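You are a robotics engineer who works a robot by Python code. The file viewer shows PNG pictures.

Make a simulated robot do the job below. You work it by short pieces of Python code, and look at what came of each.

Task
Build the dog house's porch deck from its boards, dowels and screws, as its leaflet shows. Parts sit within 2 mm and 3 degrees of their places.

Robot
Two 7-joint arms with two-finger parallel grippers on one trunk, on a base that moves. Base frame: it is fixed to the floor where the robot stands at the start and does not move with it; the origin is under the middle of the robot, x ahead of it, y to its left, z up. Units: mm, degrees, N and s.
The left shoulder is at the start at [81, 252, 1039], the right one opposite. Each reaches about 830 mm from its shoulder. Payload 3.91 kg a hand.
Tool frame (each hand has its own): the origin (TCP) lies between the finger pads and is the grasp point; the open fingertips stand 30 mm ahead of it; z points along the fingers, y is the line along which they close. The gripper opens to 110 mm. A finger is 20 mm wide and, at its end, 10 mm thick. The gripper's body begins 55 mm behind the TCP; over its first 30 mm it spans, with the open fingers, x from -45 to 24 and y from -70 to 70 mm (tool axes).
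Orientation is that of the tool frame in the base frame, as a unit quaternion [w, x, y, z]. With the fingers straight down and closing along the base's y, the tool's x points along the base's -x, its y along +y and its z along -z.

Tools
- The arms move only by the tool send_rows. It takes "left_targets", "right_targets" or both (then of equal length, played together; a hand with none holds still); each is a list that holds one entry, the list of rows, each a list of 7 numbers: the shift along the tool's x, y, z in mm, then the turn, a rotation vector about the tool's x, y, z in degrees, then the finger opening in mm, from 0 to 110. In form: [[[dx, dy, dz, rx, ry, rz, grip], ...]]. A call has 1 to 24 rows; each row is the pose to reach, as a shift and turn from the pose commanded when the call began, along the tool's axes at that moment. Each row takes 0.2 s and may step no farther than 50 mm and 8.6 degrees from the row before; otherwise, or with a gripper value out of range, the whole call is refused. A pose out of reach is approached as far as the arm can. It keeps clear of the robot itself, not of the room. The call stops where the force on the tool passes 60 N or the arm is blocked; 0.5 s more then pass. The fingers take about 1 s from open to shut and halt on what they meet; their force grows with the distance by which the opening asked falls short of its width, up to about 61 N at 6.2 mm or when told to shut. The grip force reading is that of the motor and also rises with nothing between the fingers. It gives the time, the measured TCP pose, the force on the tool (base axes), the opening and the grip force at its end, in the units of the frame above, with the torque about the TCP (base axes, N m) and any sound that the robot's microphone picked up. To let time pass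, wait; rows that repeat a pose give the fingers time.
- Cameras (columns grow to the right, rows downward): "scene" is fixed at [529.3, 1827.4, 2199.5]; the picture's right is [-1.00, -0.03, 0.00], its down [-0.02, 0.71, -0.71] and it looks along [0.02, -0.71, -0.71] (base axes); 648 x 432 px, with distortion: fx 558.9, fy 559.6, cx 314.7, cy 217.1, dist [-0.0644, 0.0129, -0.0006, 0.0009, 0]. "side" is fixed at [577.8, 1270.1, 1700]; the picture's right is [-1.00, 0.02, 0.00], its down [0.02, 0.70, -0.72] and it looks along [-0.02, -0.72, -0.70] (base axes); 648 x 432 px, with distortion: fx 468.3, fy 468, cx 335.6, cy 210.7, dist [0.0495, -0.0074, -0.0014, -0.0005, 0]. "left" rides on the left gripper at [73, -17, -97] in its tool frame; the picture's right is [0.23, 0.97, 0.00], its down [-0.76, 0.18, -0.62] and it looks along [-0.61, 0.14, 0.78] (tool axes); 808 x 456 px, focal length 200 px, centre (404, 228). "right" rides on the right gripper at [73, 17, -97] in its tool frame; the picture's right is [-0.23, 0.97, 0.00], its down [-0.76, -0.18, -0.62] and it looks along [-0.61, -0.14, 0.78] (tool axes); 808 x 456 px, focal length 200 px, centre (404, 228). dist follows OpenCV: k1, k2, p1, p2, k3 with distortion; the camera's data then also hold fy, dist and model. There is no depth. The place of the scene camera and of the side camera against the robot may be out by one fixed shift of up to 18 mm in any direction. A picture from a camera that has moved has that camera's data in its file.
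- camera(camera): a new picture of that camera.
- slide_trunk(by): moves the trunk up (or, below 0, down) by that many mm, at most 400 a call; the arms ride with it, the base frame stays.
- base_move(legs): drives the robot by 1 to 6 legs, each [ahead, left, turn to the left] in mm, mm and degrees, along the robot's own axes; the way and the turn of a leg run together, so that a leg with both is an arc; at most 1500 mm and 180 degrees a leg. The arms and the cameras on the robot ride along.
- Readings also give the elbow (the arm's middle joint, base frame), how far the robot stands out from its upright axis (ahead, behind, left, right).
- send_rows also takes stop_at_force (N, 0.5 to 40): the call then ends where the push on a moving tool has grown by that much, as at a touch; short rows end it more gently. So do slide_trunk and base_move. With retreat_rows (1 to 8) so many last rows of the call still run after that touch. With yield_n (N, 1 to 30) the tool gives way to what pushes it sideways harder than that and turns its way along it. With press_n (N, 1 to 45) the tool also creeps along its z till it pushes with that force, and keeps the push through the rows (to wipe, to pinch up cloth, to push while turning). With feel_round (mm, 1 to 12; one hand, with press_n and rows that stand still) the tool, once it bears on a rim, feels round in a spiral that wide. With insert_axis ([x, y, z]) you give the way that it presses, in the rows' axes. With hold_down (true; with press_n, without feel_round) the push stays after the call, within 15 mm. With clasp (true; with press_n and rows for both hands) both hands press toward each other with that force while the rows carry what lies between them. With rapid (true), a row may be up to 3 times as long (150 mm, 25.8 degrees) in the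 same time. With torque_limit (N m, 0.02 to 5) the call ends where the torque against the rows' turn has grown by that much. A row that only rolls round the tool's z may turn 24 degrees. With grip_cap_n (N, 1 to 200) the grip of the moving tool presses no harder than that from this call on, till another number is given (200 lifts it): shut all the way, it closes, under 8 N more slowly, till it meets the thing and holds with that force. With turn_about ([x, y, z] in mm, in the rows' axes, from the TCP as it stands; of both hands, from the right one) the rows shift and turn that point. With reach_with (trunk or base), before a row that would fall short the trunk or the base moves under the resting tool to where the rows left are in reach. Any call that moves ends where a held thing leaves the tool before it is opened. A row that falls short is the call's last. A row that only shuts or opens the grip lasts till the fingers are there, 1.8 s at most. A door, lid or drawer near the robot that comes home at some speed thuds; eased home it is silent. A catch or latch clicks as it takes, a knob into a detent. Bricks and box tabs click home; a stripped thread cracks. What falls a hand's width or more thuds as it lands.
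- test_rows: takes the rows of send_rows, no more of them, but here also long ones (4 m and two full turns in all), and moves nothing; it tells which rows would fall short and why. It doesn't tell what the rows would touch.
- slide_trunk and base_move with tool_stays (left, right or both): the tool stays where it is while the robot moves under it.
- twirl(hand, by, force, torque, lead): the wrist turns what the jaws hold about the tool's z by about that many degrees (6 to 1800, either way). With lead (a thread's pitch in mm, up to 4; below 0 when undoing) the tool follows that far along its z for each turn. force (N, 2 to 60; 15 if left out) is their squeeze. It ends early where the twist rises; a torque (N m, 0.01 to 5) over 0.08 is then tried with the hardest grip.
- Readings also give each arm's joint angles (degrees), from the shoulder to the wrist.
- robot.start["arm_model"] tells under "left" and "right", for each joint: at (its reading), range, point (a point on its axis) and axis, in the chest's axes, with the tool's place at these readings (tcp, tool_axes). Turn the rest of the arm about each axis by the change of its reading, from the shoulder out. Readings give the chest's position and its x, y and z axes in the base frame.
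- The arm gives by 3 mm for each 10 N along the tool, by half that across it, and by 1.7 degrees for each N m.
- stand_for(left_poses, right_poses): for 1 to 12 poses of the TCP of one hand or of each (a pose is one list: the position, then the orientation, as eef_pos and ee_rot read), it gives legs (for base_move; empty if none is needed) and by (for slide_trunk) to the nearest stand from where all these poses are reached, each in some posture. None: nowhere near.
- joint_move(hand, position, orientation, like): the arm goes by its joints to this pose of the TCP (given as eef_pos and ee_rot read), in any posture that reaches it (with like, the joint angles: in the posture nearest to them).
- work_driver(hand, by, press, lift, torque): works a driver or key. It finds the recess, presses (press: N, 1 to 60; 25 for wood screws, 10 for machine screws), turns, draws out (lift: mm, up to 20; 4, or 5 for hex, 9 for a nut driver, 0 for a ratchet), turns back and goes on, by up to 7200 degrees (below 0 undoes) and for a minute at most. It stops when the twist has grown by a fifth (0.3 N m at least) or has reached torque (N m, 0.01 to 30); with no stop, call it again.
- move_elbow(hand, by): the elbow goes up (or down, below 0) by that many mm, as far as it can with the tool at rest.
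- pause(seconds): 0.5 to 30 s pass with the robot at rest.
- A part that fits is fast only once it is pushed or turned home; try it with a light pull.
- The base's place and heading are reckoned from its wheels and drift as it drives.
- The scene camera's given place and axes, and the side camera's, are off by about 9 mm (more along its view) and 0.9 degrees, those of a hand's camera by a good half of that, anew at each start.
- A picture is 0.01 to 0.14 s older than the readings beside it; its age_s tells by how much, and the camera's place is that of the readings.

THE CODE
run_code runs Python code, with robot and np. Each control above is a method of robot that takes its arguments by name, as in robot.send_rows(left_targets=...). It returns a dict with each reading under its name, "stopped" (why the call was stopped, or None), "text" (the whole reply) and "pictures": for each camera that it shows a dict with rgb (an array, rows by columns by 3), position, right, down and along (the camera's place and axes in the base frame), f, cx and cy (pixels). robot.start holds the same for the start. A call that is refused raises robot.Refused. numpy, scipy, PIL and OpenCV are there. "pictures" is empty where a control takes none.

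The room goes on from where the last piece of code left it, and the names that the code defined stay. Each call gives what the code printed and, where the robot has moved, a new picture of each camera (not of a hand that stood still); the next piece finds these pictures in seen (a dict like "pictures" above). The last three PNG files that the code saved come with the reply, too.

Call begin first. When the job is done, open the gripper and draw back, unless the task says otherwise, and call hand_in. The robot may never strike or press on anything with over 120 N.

Request:
begin()

```text
The code runs in /workdir/runs/start0.
clock: 0.0
left_eef_pos: [355.0, 506.9, 966.1]
left_ee_rot: [0.001, -0.001, 1.0, 0.001]
left_ft_force: [0.0, 0.7, -0.4]
left_wrist_torque: [0.0, -0.01, 0.02]
left_width: 109.8
left_grasp_force: 0.0
left_joint angles: [75.6, 103.2, -28.4, 115.8, -74.8, 98.4, -160.7]
left_elbow: [56.7, 578.1, 1103.6]
right_eef_pos: [404.6, -150.1, 976.5]
right_ee_rot: [-0.001, 0.0, 1.0, 0.0]
right_ft_force: [-0.7, -0.1, 0.5]
right_wrist_torque: [0.0, 0.0, -0.02]
right_width: 110.0
right_grasp_force: 0.1
right_joint angles: [118.9, 35.9, -59.7, 122.2, -77.9, 115.2, -92.0]
right_elbow: [367.2, -428.2, 1034.5]
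trunk travel left (down, up): [-300.0, 214.0]
robot x, y, heading: [1.4, -1.0, 0.1]
stands out: [457.0, 316.0, 648.0, 501.0]
chest position: [64.7, -0.7, 1049.1]
chest axes: [[0.8328, 0.0, -0.5536], [0.0, 1.0, 0.0], [0.5536, 0.0, 0.8328]]
at 0 s; pictures: scene, right, left, side
```

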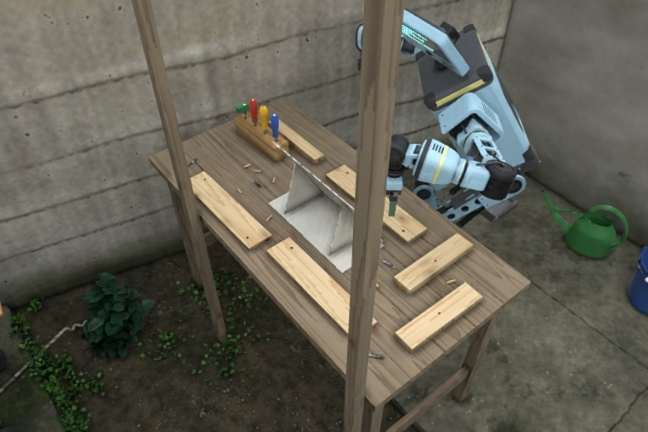

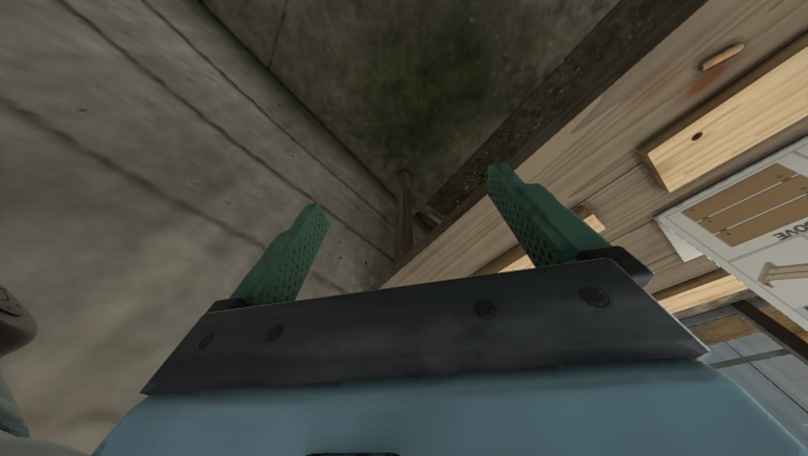

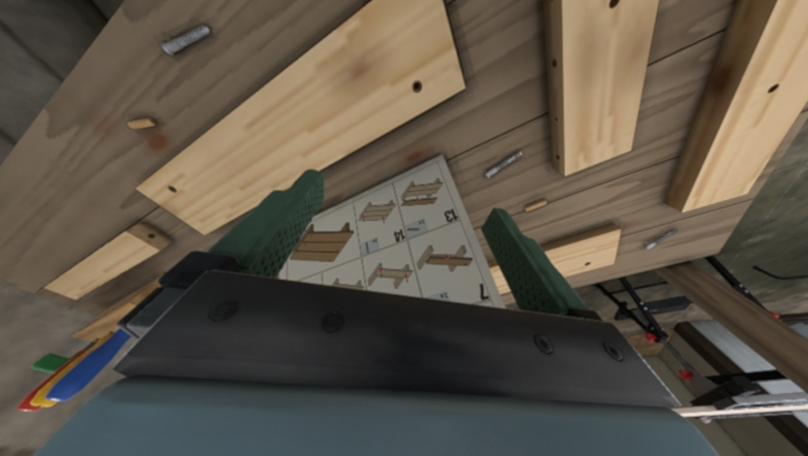

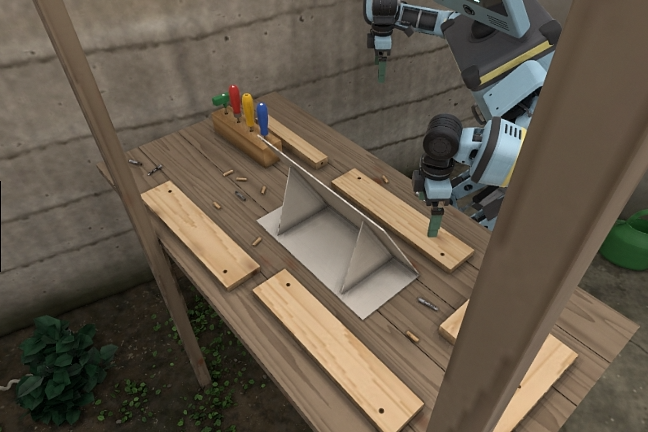

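```python
import time, os
print(robot.start.keys())
for k,v in robot.start.items():
    if k not in ('pictures','text'): print(k, v)
for k,p in robot.start['pictures'].items():
    print(k, {a:b for a,b in p.items() if a!='rgb'})
print(os.listdir('.'))
print([m for m in dir(robot) if not m.startswith('_')])
from PIL import Image
for k in ['scene','side','left']:
    im=Image.fromarray(robot.start['pictures'][k]['rgb'])
    im.resize((im.width*2,im.height*2),Image.LANCZOS).save(k+'_big.png')
```

```text
dict_keys(['stopped', 'text', 'clock', 'left_eef_pos', 'left_ee_rot', 'left_ft_force', 'left_wrist_torque', 'left_width', 'left_grasp_force', 'left_joint angles', 'left_elbow', 'right_eef_pos', 'right_ee_rot', 'right_ft_force', 'right_wrist_torque', 'right_width', 'right_grasp_force', 'right_joint angles', 'right_elbow', 'trunk travel left (down, up)', 'robot x, y, heading', 'stands out', 'chest position', 'chest axes', 'pictures', 'arm_model'])
stopped None
clock 0.0
left_eef_pos [355.0, 506.9, 966.1]
left_ee_rot [0.001, -0.001, 1.0, 0.001]
left_ft_force [0.0, 0.7, -0.4]
left_wrist_torque [0.0, -0.01, 0.02]
left_width 109.8
left_grasp_force 0.0
left_joint angles [75.6, 103.2, -28.4, 115.8, -74.8, 98.4, -160.7]
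left_elbow [56.7, 578.1, 1103.6]
right_eef_pos [404.6, -150.1, 976.5]
right_ee_rot [-0.001, 0.0, 1.0, 0.0]
right_ft_force [-0.7, -0.1, 0.5]
right_wrist_torque [0.0, 0.0, -0.02]
right_width 110.0
right_grasp_force 0.1
right_joint angles [118.9, 35.9, -59.7, 122.2, -77.9, 115.2, -92.0]
right_elbow [367.2, -428.2, 1034.5]
trunk travel left (down, up) [-300.0, 214.0]
robot x, y, heading [1.4, -1.0, 0.1]
stands out [457.0, 316.0, 648.0, 501.0]
chest position [64.7, -0.7, 1049.1]
chest axes [[0.8328, 0.0, -0.5536], [0.0, 1.0, 0.0], [0.5536, 0.0, 0.8328]]
arm_model {'left': {'at': [75.55, 103.21, -28.36, 115.78, -74.82, 98.39, -160.69], 'range': [[-66.0, 170.0], [-23.0, 147.0], [-147.0, 147.0], [2.0, 144.0], [-164.0, 164.0], [-115.0, 115.0], [-172.0, 172.0]], 'point': [[20.0, 182.0, 0.0], [20.0, 252.0, 0.0], [-2.1, 349.2, 5.7], [-33.6, 579.3, 41.1], [37.6, 575.0, 115.0], [183.3, 506.9, 248.4], [213.7, 506.9, 202.6]], 'axis': [[0.0, -1.0, 0.0], [0.2495, 0.0, 0.9684], [0.2213, -0.9735, -0.057], [0.7111, 0.2011, -0.6737], [-0.6972, 0.3257, -0.6386], [0.274, 0.9443, 0.1824], [-0.5536, -0.0002, 0.8328]], 'slides': [False, False, False, False, False, False, False], 'tcp': [288.5, 507.0, 90.2], 'tool_axes': [[-0.8328, -0.0015, -0.5536], [-0.0014, 1.0, -0.0007], [0.5536, 0.0002, -0.8328]]}, 'right': {'at': [118.93, 35.85, -59.75, 122.21, -77.92, 115.16, -91.96], 'range': [[-66.0, 170.0], [-23.0, 147.0], [-147.0, 147.0], [2.0, 144.0], [-164.0, 164.0], [-115.0, 115.0], [-172.0, 172.0]], 'point': [[20.0, -182.0, 0.0], [20.0, -252.0, 0.0], [90.8, -310.5, 39.1], [262.1, -425.9, 151.1], [262.6, -340.7, 208.5], [218.8, -151.7, 286.0], [249.3, -151.7, 240.2]], 'axis': [[0.0, -1.0, 0.0], [0.4837, 0.0, -0.8752], [0.7094, -0.5857, 0.3921], [-0.6761, -0.4084, 0.6133], [-0.2097, 0.9046, 0.3711], [-0.8321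, 0.0342, -0.5535], [0.5538, 0.0, -0.8326]], 'slides': [False, False, False, False, False, False, False], 'tcp': [324.1, -151.7, 127.8], 'tool_axes': [[-0.8326, 0.0, -0.5538], [0.0, 1.0, 0.0], [0.5538, 0.0, -0.8326]]}}
scene {'position': array([ 529.3, 1827.4, 2199.5]), 'right': array([-0.9995, -0.0308,  0.    ]), 'down': array([-0.0217,  0.7052, -0.7087]), 'along': array([ 0.0218, -0.7083, -0.7055]), 'f': 558.9, 'cx': 314.7, 'cy': 217.1, 'fy': 559.6, 'dist': array([-0.0644,  0.0129, -0.0006,  0.0009,  0.    ]), 'model': 'radial', 'age_s': 0.105}
right {'position': array([ 331.8, -135. , 1075.1]), 'right': array([ 2.282e-01,  9.736e-01, -3.000e-04]), 'down': array([ 0.7614, -0.1783,  0.6232]), 'along': array([ 0.6067, -0.1424, -0.782 ]), 'f': 200.3, 'cx': 404.0, 'cy': 228.0, 'age_s': 0.029}
left {'position': array([ 279.9,  488.8, 1061.2]), 'right': array([-2.287e-01,  9.735e-01, -7.000e-04]), 'down': array([0.7613, 0.1793, 0.6231]), 'along': array([ 0.6067,  0.142 , -0.7821]), 'f': 200.3, 'cx': 404.0, 'cy': 228.0, 'age_s': 0.031}
side {'position': array([ 577.8, 1270.1, 1700. ]), 'right': array([-0.9997,  0.0227,  0.    ]), 'down': array([ 0.0158,  0.6951, -0.7187]), 'along': array([-0.0163, -0.7185, -0.6953]), 'f': 468.3, 'cx': 335.6, 'cy': 210.7, 'fy': 468.0, 'dist': array([ 0.0495, -0.0074, -0.0014, -0.0005,  0.    ]), 'model': 'radial', 'age_s': 0.071}
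['now.json', '.link', '.new', '.mark', '.shown', 'printed.txt', 'pics']
['Refused', 'start']
at 0 s; pictures: scene_big.png, side_big.png, left_big.png
```

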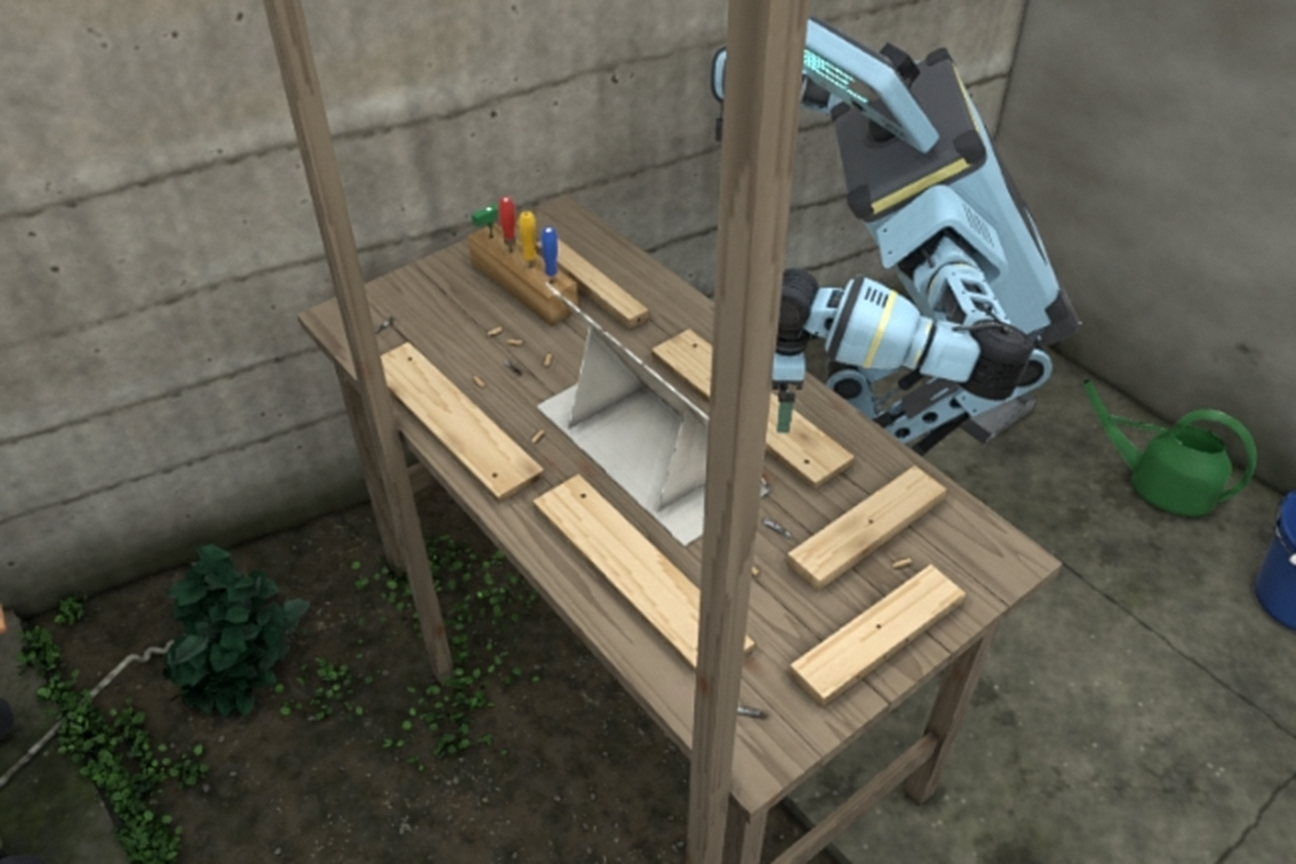

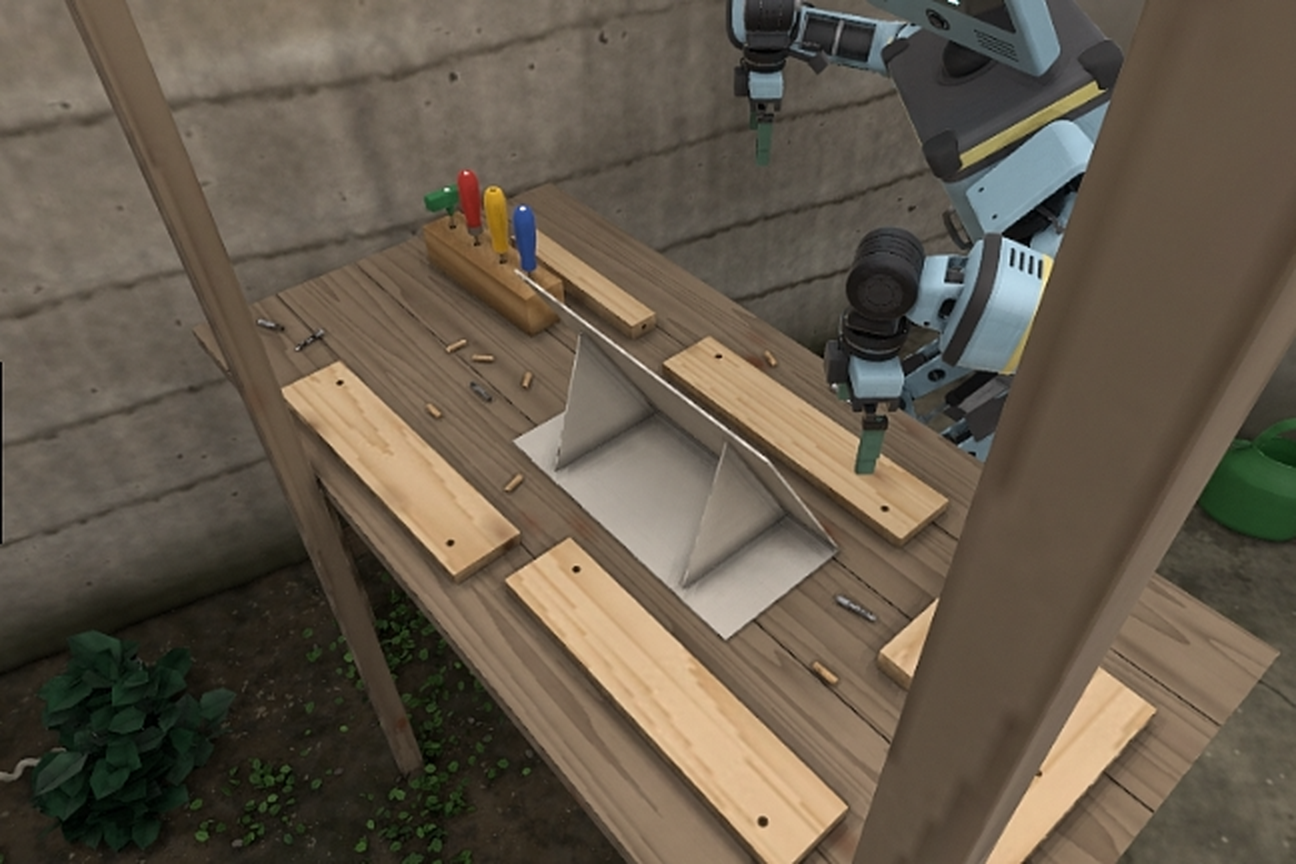

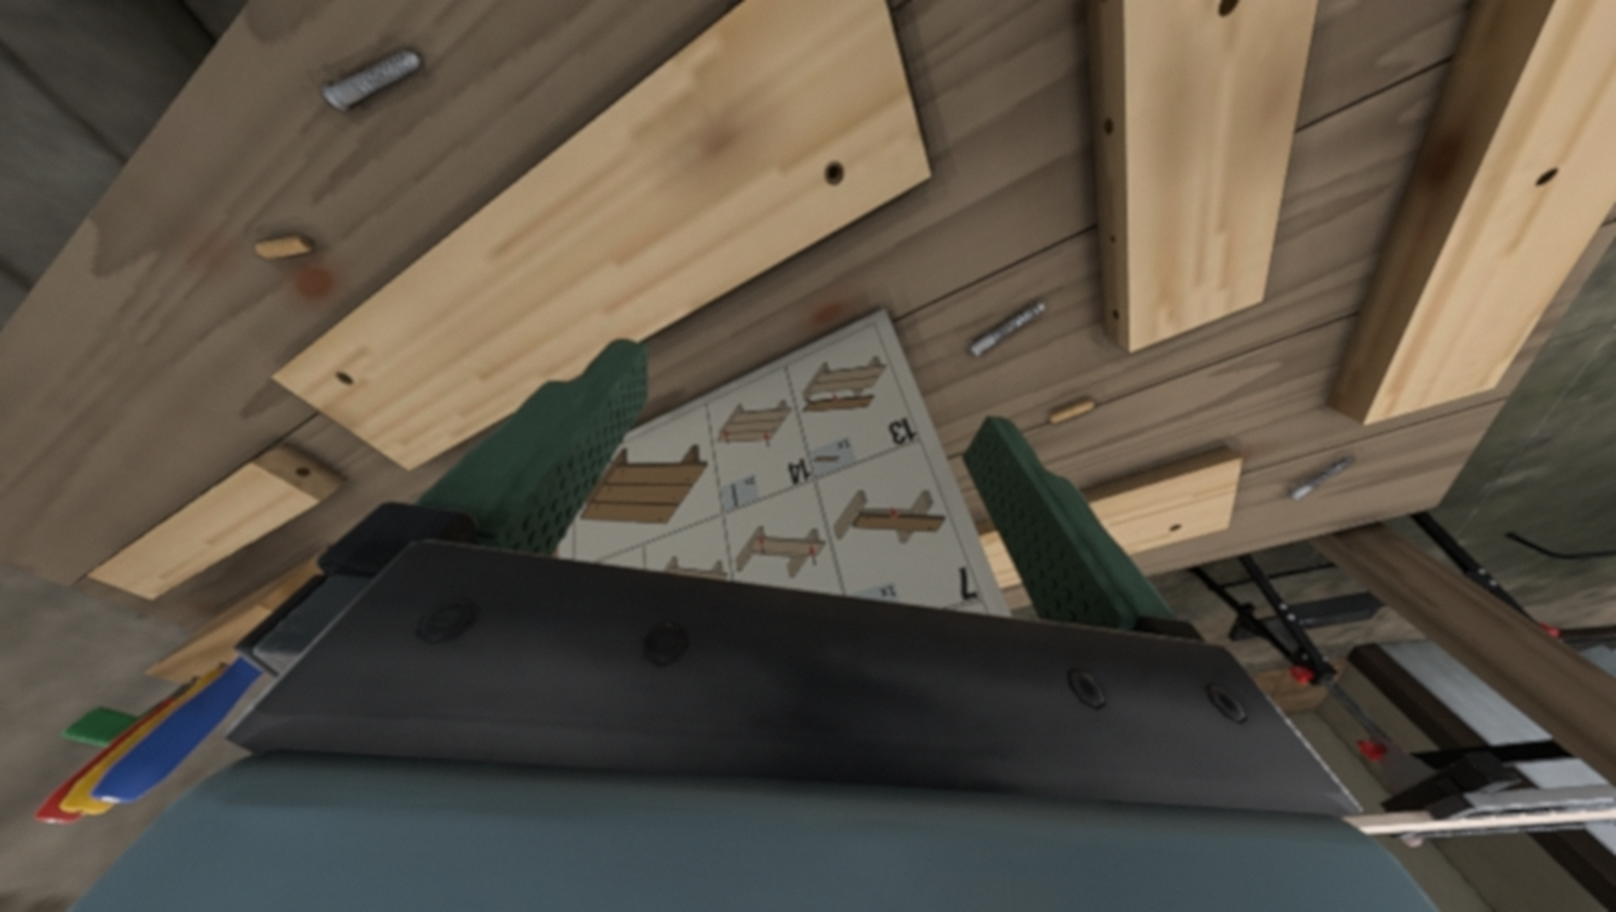

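```python
lib = r'''
import numpy as np, cv2, time, os, pickle
from PIL import Image, ImageDraw
from scipy.spatial.transform import Rotation as Rot
np.set_printoptions(precision=2, suppress=True, linewidth=160)
A=lambda *a: np.array(a if len(a)>1 else a[0],float)
def unit(v):
    v=np.array(v,float); return v/np.linalg.norm(v)
def q2R(q): return Rot.from_quat([q[1],q[2],q[3],q[0]]).as_matrix()
def R2q(R):
    q=Rot.from_matrix(R).as_quat(); return [float(q[3]),float(q[0]),float(q[1]),float(q[2])]
def rv(v): return Rot.from_rotvec(np.radians(np.array(v,float))).as_matrix()
def rvec(R): return np.degrees(Rot.from_matrix(R).as_rotvec())
def Rz(a): return rv([0,0,a])
def camR(p):
    M=np.array([p['right'],p['down'],p['along']],float).T
    u,s,vt=np.linalg.svd(M); return u@vt
def camK(p): return np.array([[p['f'],0,p['cx']],[0,p.get('fy',p['f']),p['cy']],[0,0,1.]])
def proj(p,X):
    X=np.atleast_2d(np.array(X,float)); c=(X-p['position'])@camR(p)
    x=c[:,0]/c[:,2]; y=c[:,1]/c[:,2]
    if 'dist' in p:
        k1,k2,p1,p2,k3=p['dist']; r2=x*x+y*y; f=1+k1*r2+k2*r2*r2+k3*r2**3
        x,y=x*f+2*p1*x*y+p2*(r2+2*x*x), y*f+p1*(r2+2*y*y)+2*p2*x*y
    uv=np.stack([p['f']*x+p['cx'],p.get('fy',p['f'])*y+p['cy']],1)
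    uv[c[:,2]<=1]=-1e4
    return uv
def ray(p,uv):
    if 'dist' in p:
        n=cv2.undistortPoints(np.array([[uv]],float),camK(p),np.array(p['dist'],float))[0,0]
    else: n=[(uv[0]-p['cx'])/p['f'],(uv[1]-p['cy'])/p['f']]
    return unit(camR(p)@np.array([n[0],n[1],1]))
def onz(p,uv,z):
    d=ray(p,uv); o=np.array(p['position']); return o+d*(z-o[2])/d[2]
def onplane(p,uv,P,n):
    d=ray(p,uv); o=np.array(p['position']); n=A(n); return o+d*((A(P)-o)@n)/(d@n)
def tri(obs):
    M=np.zeros((3,3)); b=np.zeros(3)
    for p,uv in obs:
        d=ray(p,uv); Pm=np.eye(3)-np.outer(d,d); M+=Pm; b+=Pm@p['position']
    X=np.linalg.solve(M,b)
    return X,[float(np.round(np.linalg.norm(proj(p,X)[0]-uv),1)) for p,uv in obs]
def crop(p,x0,y0,x1,y1,s=4,name='crop.png',grid=None,pts=None):
    im=Image.fromarray(p['rgb'] if isinstance(p,dict) else p).crop((x0,y0,x1,y1)).resize((int((x1-x0)*s),int((y1-y0)*s)),Image.BICUBIC)
    d=ImageDraw.Draw(im)
    if grid:
        for x in range(int(np.ceil(x0/grid))*grid,x1,grid):
            X=(x-x0+.5)*s; d.line([X,0,X,8],fill=(0,255,255)); d.text((X+2,8),str(x),fill=(0,255,255))
        for y in range(int(np.ceil(y0/grid))*grid,y1,grid):
            Y=(y-y0+.5)*s; d.line([0,Y,8,Y],fill=(0,255,255)); d.text((10,Y-5),str(y),fill=(0,255,255))
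    if pts is not None:
        for u,v in pts:
            X=(u-x0+.5)*s; Y=(v-y0+.5)*s; d.line([X-4,Y,X+4,Y],fill=(255,0,0)); d.line([X,Y-4,X,Y+4],fill=(255,0,0))
    if name: im.save(name)
    return im
def ortho(p,O,ex,ey,u0,u1,v0,v1,s=2):
    "picture of plane O+u*ex+v*ey; column = (u-u0)*s, row=(v1-v)*s"
    us=u0+np.arange(int((u1-u0)*s))/s; vs=v1-np.arange(int((v1-v0)*s))/s
    U,V=np.meshgrid(us,vs); X=A(O)+U[...,None]*A(ex)+V[...,None]*A(ey)
    uv=proj(p,X.reshape(-1,3)).reshape(U.shape+(2,)).astype(np.float32)
    return cv2.remap(p['rgb'],uv[...,0],uv[...,1],cv2.INTER_CUBIC)
def gridded(arr,u0,u1,v0,v1,s,step,name=None,lines=False,pts=None):
    im=Image.fromarray(arr); d=ImageDraw.Draw(im,'RGBA')
    for u in np.arange(np.ceil(u0/step)*step,u1,step):
        X=(u-u0)*s; d.line([X,0,X,im.height if lines else 8],fill=(0,255,255,90 if lines else 255)); d.text((X+2,8),'%g'%u,fill=(0,255,255))
    for v in np.arange(np.ceil(v0/step)*step,v1,step):
        Y=(v1-v)*s; d.line([0,Y,im.width if lines else 8,Y],fill=(0,255,255,90 if lines else 255)); d.text((10,Y-5),'%g'%v,fill=(0,255,255))
    if pts is not None:
        for u,v in pts:
            X=(u-u0)*s; Y=(v1-v)*s; d.line([X-5,Y,X+5,Y],fill=(255,0,0)); d.line([X,Y-5,X,Y+5],fill=(255,0,0))
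    if name: im.save(name)
    return im
'''
open('lib.py','w').write(lib); exec(lib)
P0=robot.start['pictures']
sc,sd=P0['scene'],P0['side']
pairs={'tab near right':((562,197),(549,184)),'tab near left':((1061,565),(1278,654)),'tab far right':((298,317),(193,329)),
'b1hole':((495,475),(450,543)),'b2hole':((583,495),(576,569)),'b3hole':((694,346),(718,356)),'b3hole2':((807,461),(884,508)),
'stand c':((537,406),(513,440)),'stand c2':((686,545),(727,638)),'blue top':((550,229),(524,207)),'red top':((507,198),(467,171)),'stand top':((548,284),(515,270))}
for k,(a,b) in pairs.items():
    print(k,tri([(sc,A(a)/2),(sd,A(b)/2)]))
```

```text
tab near right (array([ 771.05, -422.83,  735.48]), [3.0, 3.5])
tab near left (array([-139.81,  674.69,  752.06]), [4.1, 5.9])
tab far right (array([1174.16,  286.33,  935.36]), [1.6, 2.2])
b1hole (array([ 758.38,  743.62, 1038.25]), [2.1, 3.3])
b2hole (array([ 641.34,  746.68, 1002.19]), [4.3, 6.7])
b3hole (array([ 425.57, -472.73,  240.01]), [1.1, 1.3])
b3hole2 (array([255.81, 415.84, 716.79]), [4.0, 5.2])
stand c (array([ 681.57,  784.59, 1211.07]), [0.8, 1.5])
stand c2 (array([489.  , 694.66, 818.63]), [4.9, 7.1])
blue top (array([ 739.81,  133.63, 1023.53]), [4.3, 5.7])
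red top (array([ 824.15,   64.14, 1041.25]), [4.3, 5.7])
stand top (array([ 697.12,  534.5 , 1201.44]), [4.8, 7.5])
at 0 s; pictures: none, as the robot has not moved
```

```python
L0,R0=P0['left'],P0['right']
print(tri([(L0,A(834,173)/2),(sd,A(884,508)/2)]),tri([(L0,A(834,173)/2),(sc,A(807,461)/2)]))
print(tri([(L0,A(345,378)/2),(sd,A(718,356)/2)]),tri([(L0,A(345,378)/2),(sc,A(694,346)/2)]),tri([(L0,A(345,378)/2),(R0,A(697,136))]))
print(tri([(L0,A(884,309)/2),(sd,A(837,551)/2)]))
for nm,p in (('sc',sc),('sd',sd)):
    gridded(ortho(p,[0,0,790],[1,0,0],[0,1,0],-200,1300,-400,1300,0.7),-200,1300,-400,1300,0.7,100,nm+'_o.png',True)
```

```text
(array([292.24, 505.11, 801.96]), [1.0, 0.4]) (array([279.25, 506.02, 831.25]), [14.6, 3.3])
(array([484.18, 202.54, 804.07]), [2.5, 0.8]) (array([457.78, 235.52, 842.82]), [5.5, 1.2]) (array([480.16, 205.25, 809.2 ]), [0.9, 1.0])
(array([357.8 , 559.45, 786.26]), [0.6, 0.3])
at 0 s; pictures: sc_o.png, sd_o.png
```

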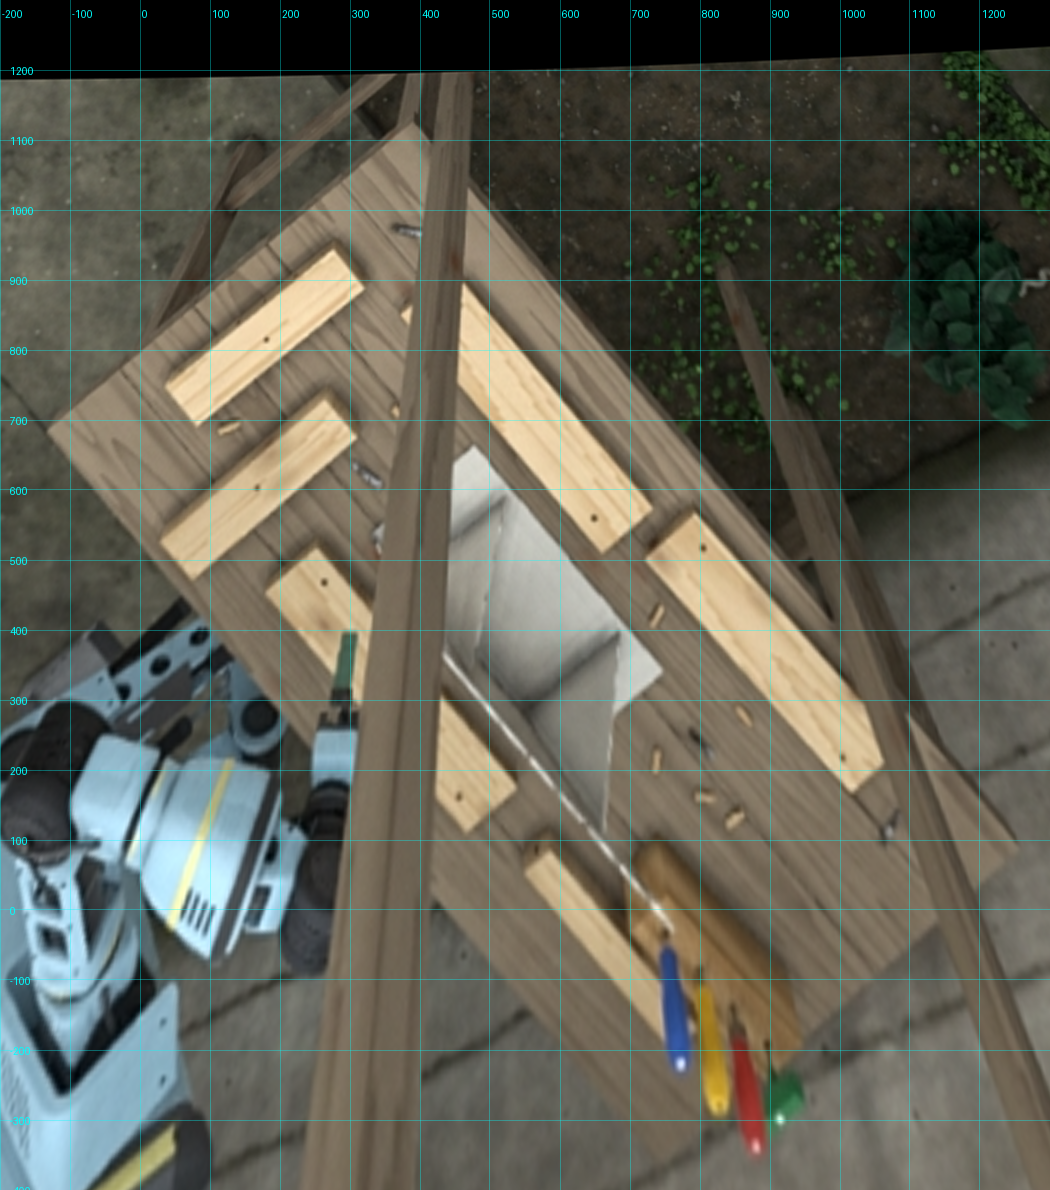

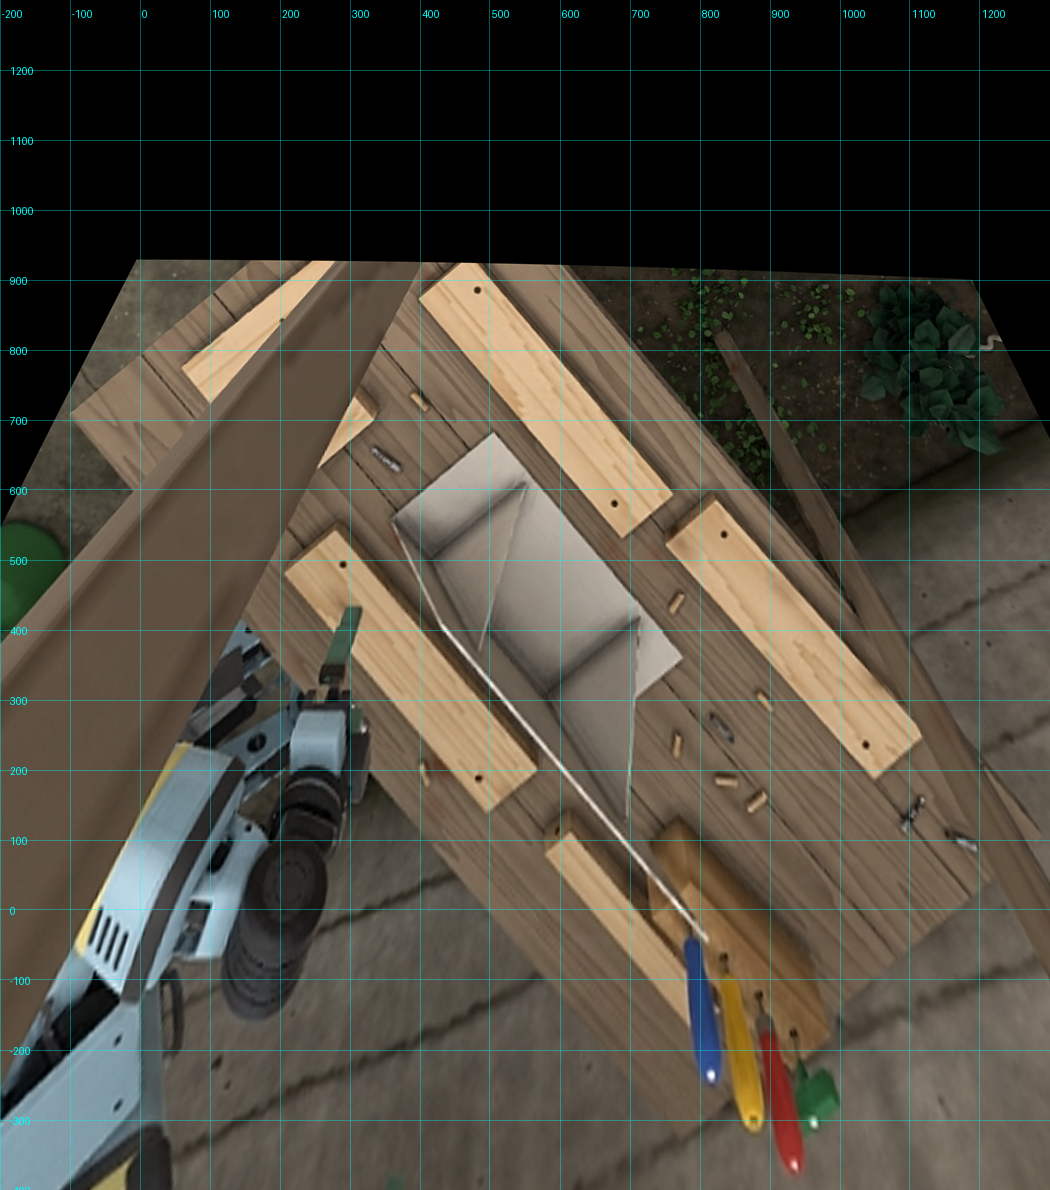

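```python
lib2 = r'''
S=dict(robot.start)
def upd(r):
    for k,v in r.items():
        if k not in('pictures','text'): S[k]=v
    return r
def pos(h): return A(S[h+'_eef_pos'])
def ori(h): return q2R(S[h+'_ee_rot'])
def frc(h): return A(S[h+'_ft_force'])
GR={'left':110.,'right':110.}
def st(h=None):
    for hh in ([h] if h else ['left','right']):
        R=ori(hh)
        print(hh,'p',pos(hh),'z',R[:,2].round(3),'y',R[:,1].round(3),'w',S[hh+'_width'],'gf',S[hh+'_grasp_force'],'F',S[hh+'_ft_force'],'T',S[hh+'_wrist_torque'],'j',S[hh+'_joint angles'],'elb',S[hh+'_elbow'])
'''
open('lib2.py','w').write(lib2); exec(lib2)
for uv in [(445,675)]: print('post',onz(sc,A(uv)/2,0))
print('post sd',onz(sd,A(410,772)/2,0))
for uv in [(549,184),(1278,654),(193,329)]: print(onz(sd,A(uv)/2,786))
r=upd(robot.base_move(legs=[[0,0,39]]))
print(r['text'])
```

```text
post [997.83 417.12   0.  ]
post sd [1047.12  445.6     0.  ]
[ 772.5  -324.82  786.  ]
[-101.95  709.33  786.  ]
[1287.58  104.95  786.  ]
clock: 2.1
left_eef_pos: [-58.7, 615.5, 964.4]
left_ee_rot: [0.001, -0.345, 0.938, -0.001]
left_ft_force: [0.0, 0.1, -0.4]
left_wrist_torque: [0.01, -0.01, 0.0]
left_width: 109.8
left_grasp_force: 0.0
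left_joint angles: [75.6, 103.3, -28.5, 115.8, -74.8, 98.3, -160.8]
left_elbow: [-330.7, 477.9, 1099.7]
right_eef_pos: [407.2, 146.9, 977.3]
right_ee_rot: [0.0, -0.345, 0.939, -0.001]
right_ft_force: [0.2, -0.5, 0.9]
right_wrist_torque: [-0.01, 0.0, -0.01]
right_width: 110.0
right_grasp_force: 0.2
right_joint angles: [119.0, 35.8, -59.8, 122.2, -77.9, 115.2, -91.9]
right_elbow: [554.6, -87.9, 1032.5]
trunk travel left (down, up): [-300.0, 214.0]
robot x, y, heading: [2.4, -1.6, 40.3]
stands out: [457.0, 316.0, 648.0, 501.0]
chest position: [48.1, 42.0, 1050.0]
chest axes: [[0.6349, 0.5391, -0.5535], [-0.6474, 0.7622, -0.0002], [0.4218, 0.3584, 0.8329]]
at 2 s; pictures: scene, right, left, side
```

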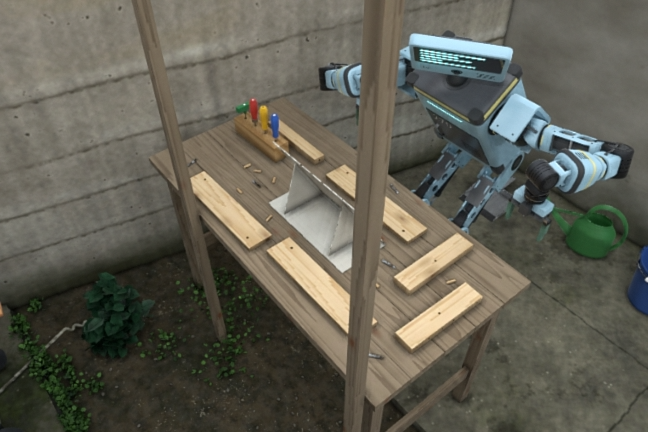

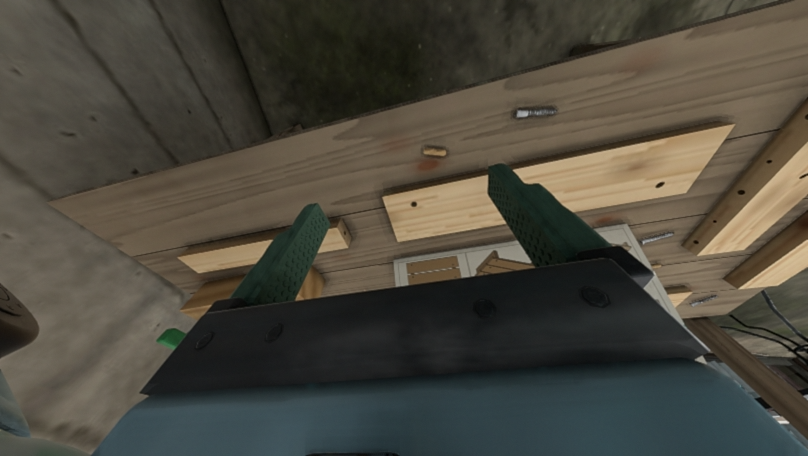

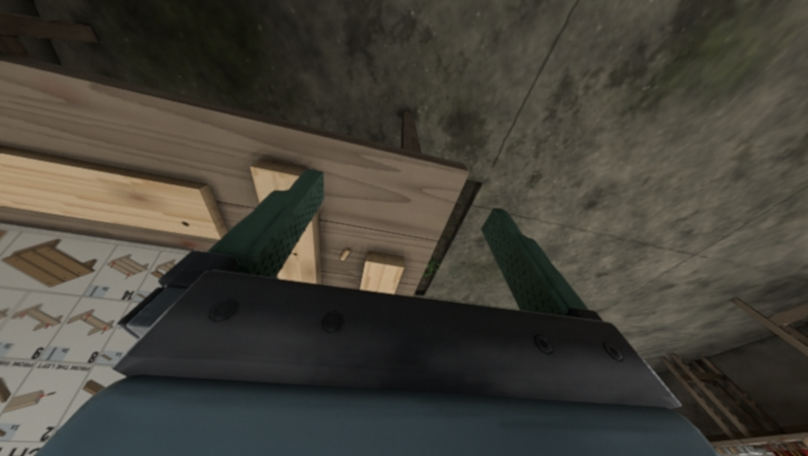

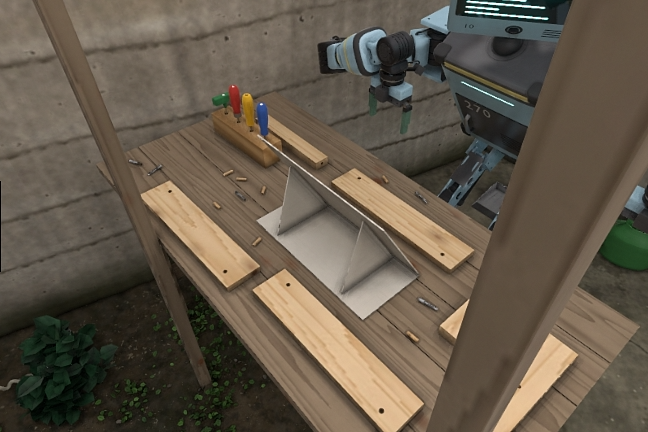

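```python
lib2 = r'''
TH=40.3; BW=Rz(-TH)
def upd(r):
    for k,v in r.items():
        if k not in('pictures','text'): S[k]=v
    S['text']=r.get('text')
    return r
def pos(h): return BW@A(S[h+'_eef_pos'])
def ori(h): return BW@q2R(S[h+'_ee_rot'])
def frc(h): return BW@A(S[h+'_ft_force'])
def trq(h): return BW@A(S[h+'_wrist_torque'])
def st(h=None):
    for hh in ([h] if h else ['left','right']):
        R=ori(hh)
        print(hh[0].upper(),'p',pos(hh).round(1),'z',np.array2string(R[:,2],precision=3),'y',np.array2string(R[:,1],precision=3),'w',S[hh+'_width'],'gf',S[hh+'_grasp_force'],'F',frc(hh).round(1),'T',trq(hh).round(2),'j',np.round(S[hh+'_joint angles']).astype(int),'elb',(BW@A(S[hh+'_elbow'])).round(0))
def extra(r):
    "lines of the reply that are not plain readings"
    out=[]
    for l in r['text'].split('\n'):
        k=l.split(':')[0]
        if k in robot.start or k.startswith('at '): continue
        out.append(l)
    return ' | '.join(out)
def toW(p):
    q=dict(p)
    for k in('position','right','down','along'): q[k]=BW@A(p[k])
    return q
CAL={}
def calib(q):
    h=q.get('hand')
    if h in CAL:
        t,Rc,f=CAL[h]; R=q['tR']@Rc
        q['position']=q['tp']+q['tR']@t; q['right'],q['down'],q['along']=R[:,0],R[:,1],R[:,2]; q['f']=f
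    return q
def cam(h):
    r=upd(robot.camera(camera=h)); q=toW(r['pictures'][h])
    if h in('left','right'):
        q['hand']=h; q['tp']=pos(h); q['tR']=ori(h); q['w']=S[h+'_width']; q['pos0']=q['position']; q['R0']=camR(q); calib(q)
    q['base']=list(S['robot x, y, heading'])
    return q
def down(yaw=0,pitch=0,roll=0):
    "fingers down; yaw about z (0: camera on the robot side); pitch>0 leans the fingertips away from the camera side (ahead)"
    return Rz(yaw)@rv([0,-pitch,0])@rv([roll,0,0])@np.diag([-1.,1,-1])
def frame(z,x):
    z=unit(z); x=A(x); x=unit(x-z*(x@z)); return np.stack([x,np.cross(z,x),z],1)
def mkrows(h,way,grip=None,step=30,astep=7.5,p0=None,R0=None):
    p0=pos(h) if p0 is None else p0; R0=ori(h) if R0 is None else R0
    g=GR[h] if grip is None else grip
    rows=[]; pa,Ra=p0,R0
    for p,R in way:
        p=pa if p is None else A(p); R=Ra if R is None else R
        w=rvec(Ra.T@R); n=max(1,int(np.ceil(max(np.linalg.norm(p-pa)/step,np.linalg.norm(w)/astep)-1e-6)))
        for i in range(1,n+1):
            pi=pa+(p-pa)*i/n; Ri=Ra@rv(w*i/n)
            rows.append((pi,Ri,g))
        pa,Ra=p,R
    return rows
def rel(rows,p0,R0): return [[float(x) for x in list(R0.T@(p-p0))+list(rvec(R0.T@R))+[g]] for p,R,g in rows]
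def send(h,rows,**kw):
    r=upd(robot.send_rows(**{h+'_targets':[rows]},**kw)); GR[h]=rows[-1][6]; return r
def path(h,way,grip=None,step=30,astep=7.5,hold=0,quiet=False,**kw):
    rows=mkrows(h,way,grip,step,astep); rows+=rows[-1:]*hold
    p0,R0=pos(h),ori(h); tp,tR=rows[-1][:2]
    while rows:
        ch,rows=rows[:20],rows[20:]
        r=send(h,rel(ch,p0,R0),**kw); p0,R0=ch[-1][:2]
        e=extra(r)
        if e and not quiet: print('  [%s]'%e)
        if r['stopped']: break
        if rows and np.linalg.norm(pos(h)-p0)>15: print('  fell short, path ended'); break
    r['err']=float(np.linalg.norm(pos(h)-tp)); r['aerr']=float(np.linalg.norm(rvec(ori(h).T@tR)))
    if not quiet and not r['stopped'] and (r['err']>3 or r['aerr']>1.5): print('  off by',(pos(h)-tp).round(1),round(r['aerr'],1))
    return r
def go(h,p=None,R=None,grip=None,fix=0,**kw):
    p=pos(h) if p is None else A(p); R=ori(h) if R is None else R
    r=path(h,[(p,R)],grip,**kw)
    for i in range(fix):
        if r['stopped'] or (r['err']<0.25 and r['aerr']<0.15) or r['err']>10: break
        r=path(h,[(p,R)],grip,hold=1)
    return r
def by(h,d,**kw): return go(h,pos(h)+A(d),**kw)
def grip(h,g,**kw):
    r=send(h,[[0,0,0,0,0,0,float(g)]]*2,**kw); e=extra(r)
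    if e: print('  [%s]'%e)
    return r
def test(h,way):
    rows=mkrows(h,way,None,1e4,170)
    r=robot.test_rows(**{h+'_targets':[rel(rows,pos(h),ori(h))]}); return extra(r)
def bpose(p,R): return [float(x) for x in BW.T@A(p)],R2q(BW.T@R)
def jmove(h,p,R,like=None):
    P,Q=bpose(p,R); kw={} if like is None else {'like':[float(x) for x in like]}
    r=upd(robot.joint_move(hand=h,position=P,orientation=Q,**kw)); e=extra(r)
    if e: print('  [%s]'%e)
    return r
def basepos():
    b=S['robot x, y, heading']; p=BW@A(b[0],b[1],0); return A(p[0],p[1],b[2]-TH)
def chest(): return BW@A(S['chest position']), BW@A(S['chest axes']).T
'''
open('lib2.py','w').write(lib2); exec(lib2)
Lp,Rp,SD,SC=cam('left'),cam('right'),cam('side'),cam('scene')
st(); print(basepos(), chest())
print('leaflet bottom left',BW@A(357.8,559.45,786.3))
print(tri([(Rp,(393,259)),(toW(R0),(655,217))]))
gridded(ortho(SD,[0,0,790],[0,-1,0],[1,0,0],-700,900,300,1150,0.9),-700,900,300,1150,0.9,100,'sd_o.png',True)
gridded(ortho(Rp,[0,0,790],[0,-1,0],[1,0,0],-700,900,300,1150,0.9),-700,900,300,1150,0.9,100,'r_o.png',True)
```

```text
L p [353.3 507.4 964.4] z [ 0.001 -0.003 -1.   ] y [-0.002  1.    -0.003] w 109.8 gf 0.0 F [ 0.1  0.1 -0.4] T [ 0.   -0.01  0.  ] j [  76  103  -28  116  -75   98 -161] elb [  57.  578. 1100.]
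R p [ 405.6 -151.3  977.3] z [-0.001 -0.002 -1.   ] y [-0.001  1.    -0.002] w 110.0 gf 0.2 F [-0.2 -0.5  0.9] T [-0.01  0.01 -0.01] j [119  36 -60 122 -78 115 -92] elb [ 366. -426. 1032.]
[ 0.8  -2.77  0.  ] (array([  63.85,    0.92, 1050.  ]), array([[ 0.83, -0.  ,  0.55],
       [ 0.  ,  1.  ,  0.  ],
       [-0.55, -0.  ,  0.83]]))
leaflet bottom left [634.73 195.25 786.3 ]
(array([ 617.18, -223.98,  801.71]), [0.4, 0.5])
at 2 s; pictures: sd_o.png, r_o.png
```

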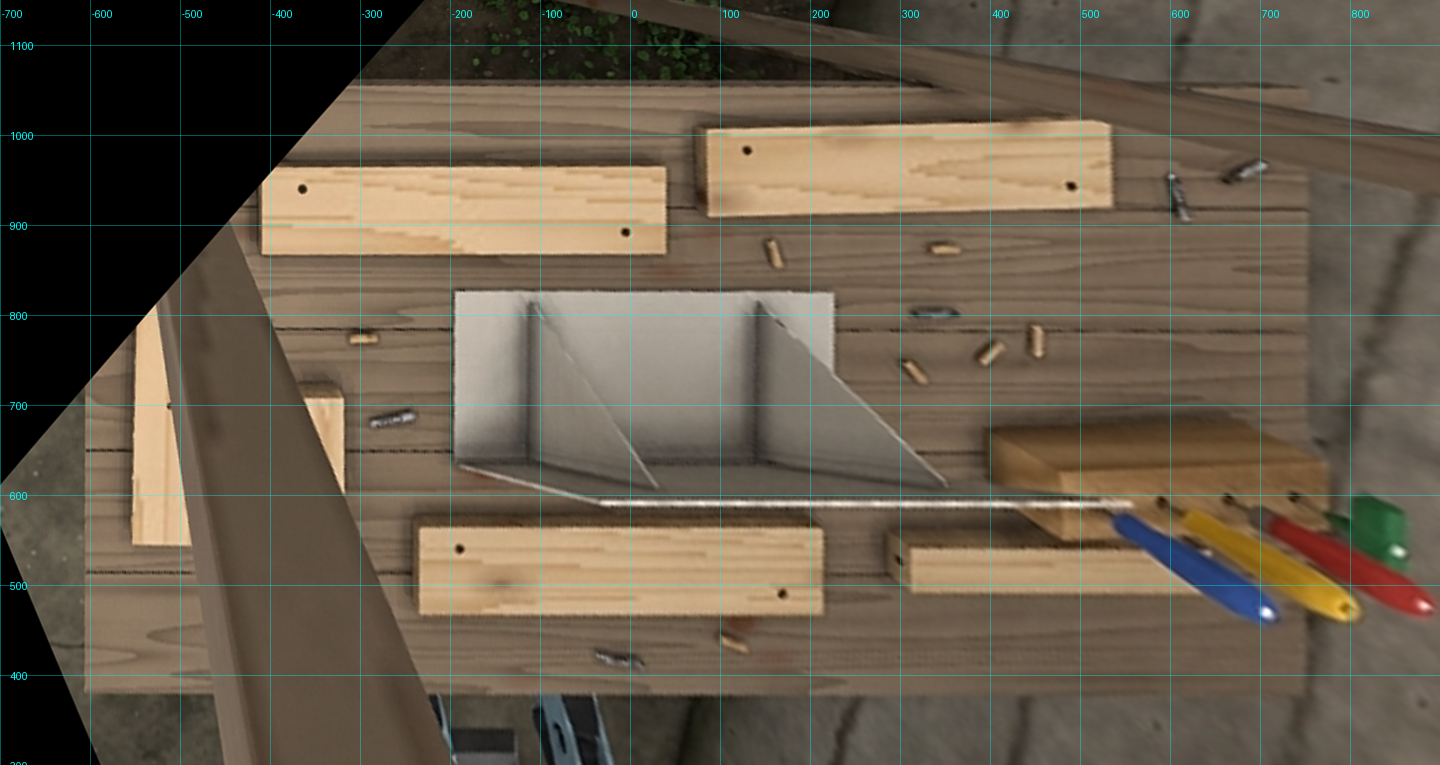

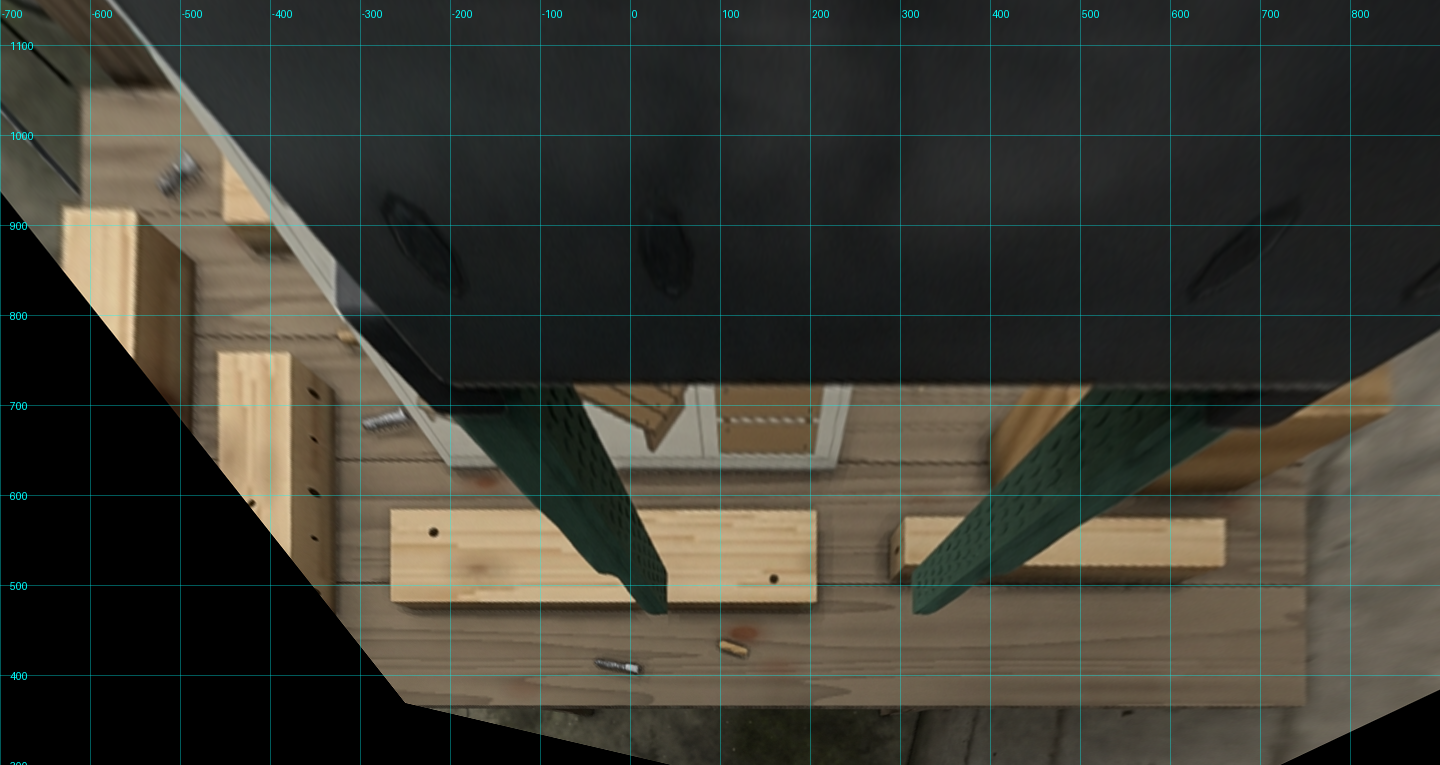

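```python
print(onplane(SD,A(515,270)/2,[0,-225,0],[0,1,0]), onplane(SD,A(768,460)/2,[0,195,0],[0,1,0]))
print(test('right',[([450,-100,1020],down(0,45))]))
r=go('right',[450,-100,1020],down(0,45)); st('right')
p=cam('right'); crop(p,0,0,808,330,2,'a.png')
```

```text
[ 783.27 -225.   1050.53] [ 783.56  195.   1051.95]
every row is in reach
  [right joints allow a turn about the tool's z of: [260.0, -90.0]]
R p [ 449.5 -100.8 1018.6] z [ 0.706  0.    -0.709] y [0.002 1.    0.002] w 110.0 gf 0.0 F [0.7 0.1 0.2] T [ 0.01 -0.01  0.  ] j [ 143   32  -83  135 -110  100  -81] elb [ 361. -406. 1135.]
at 5 s; pictures: scene, right, side, a.png
```

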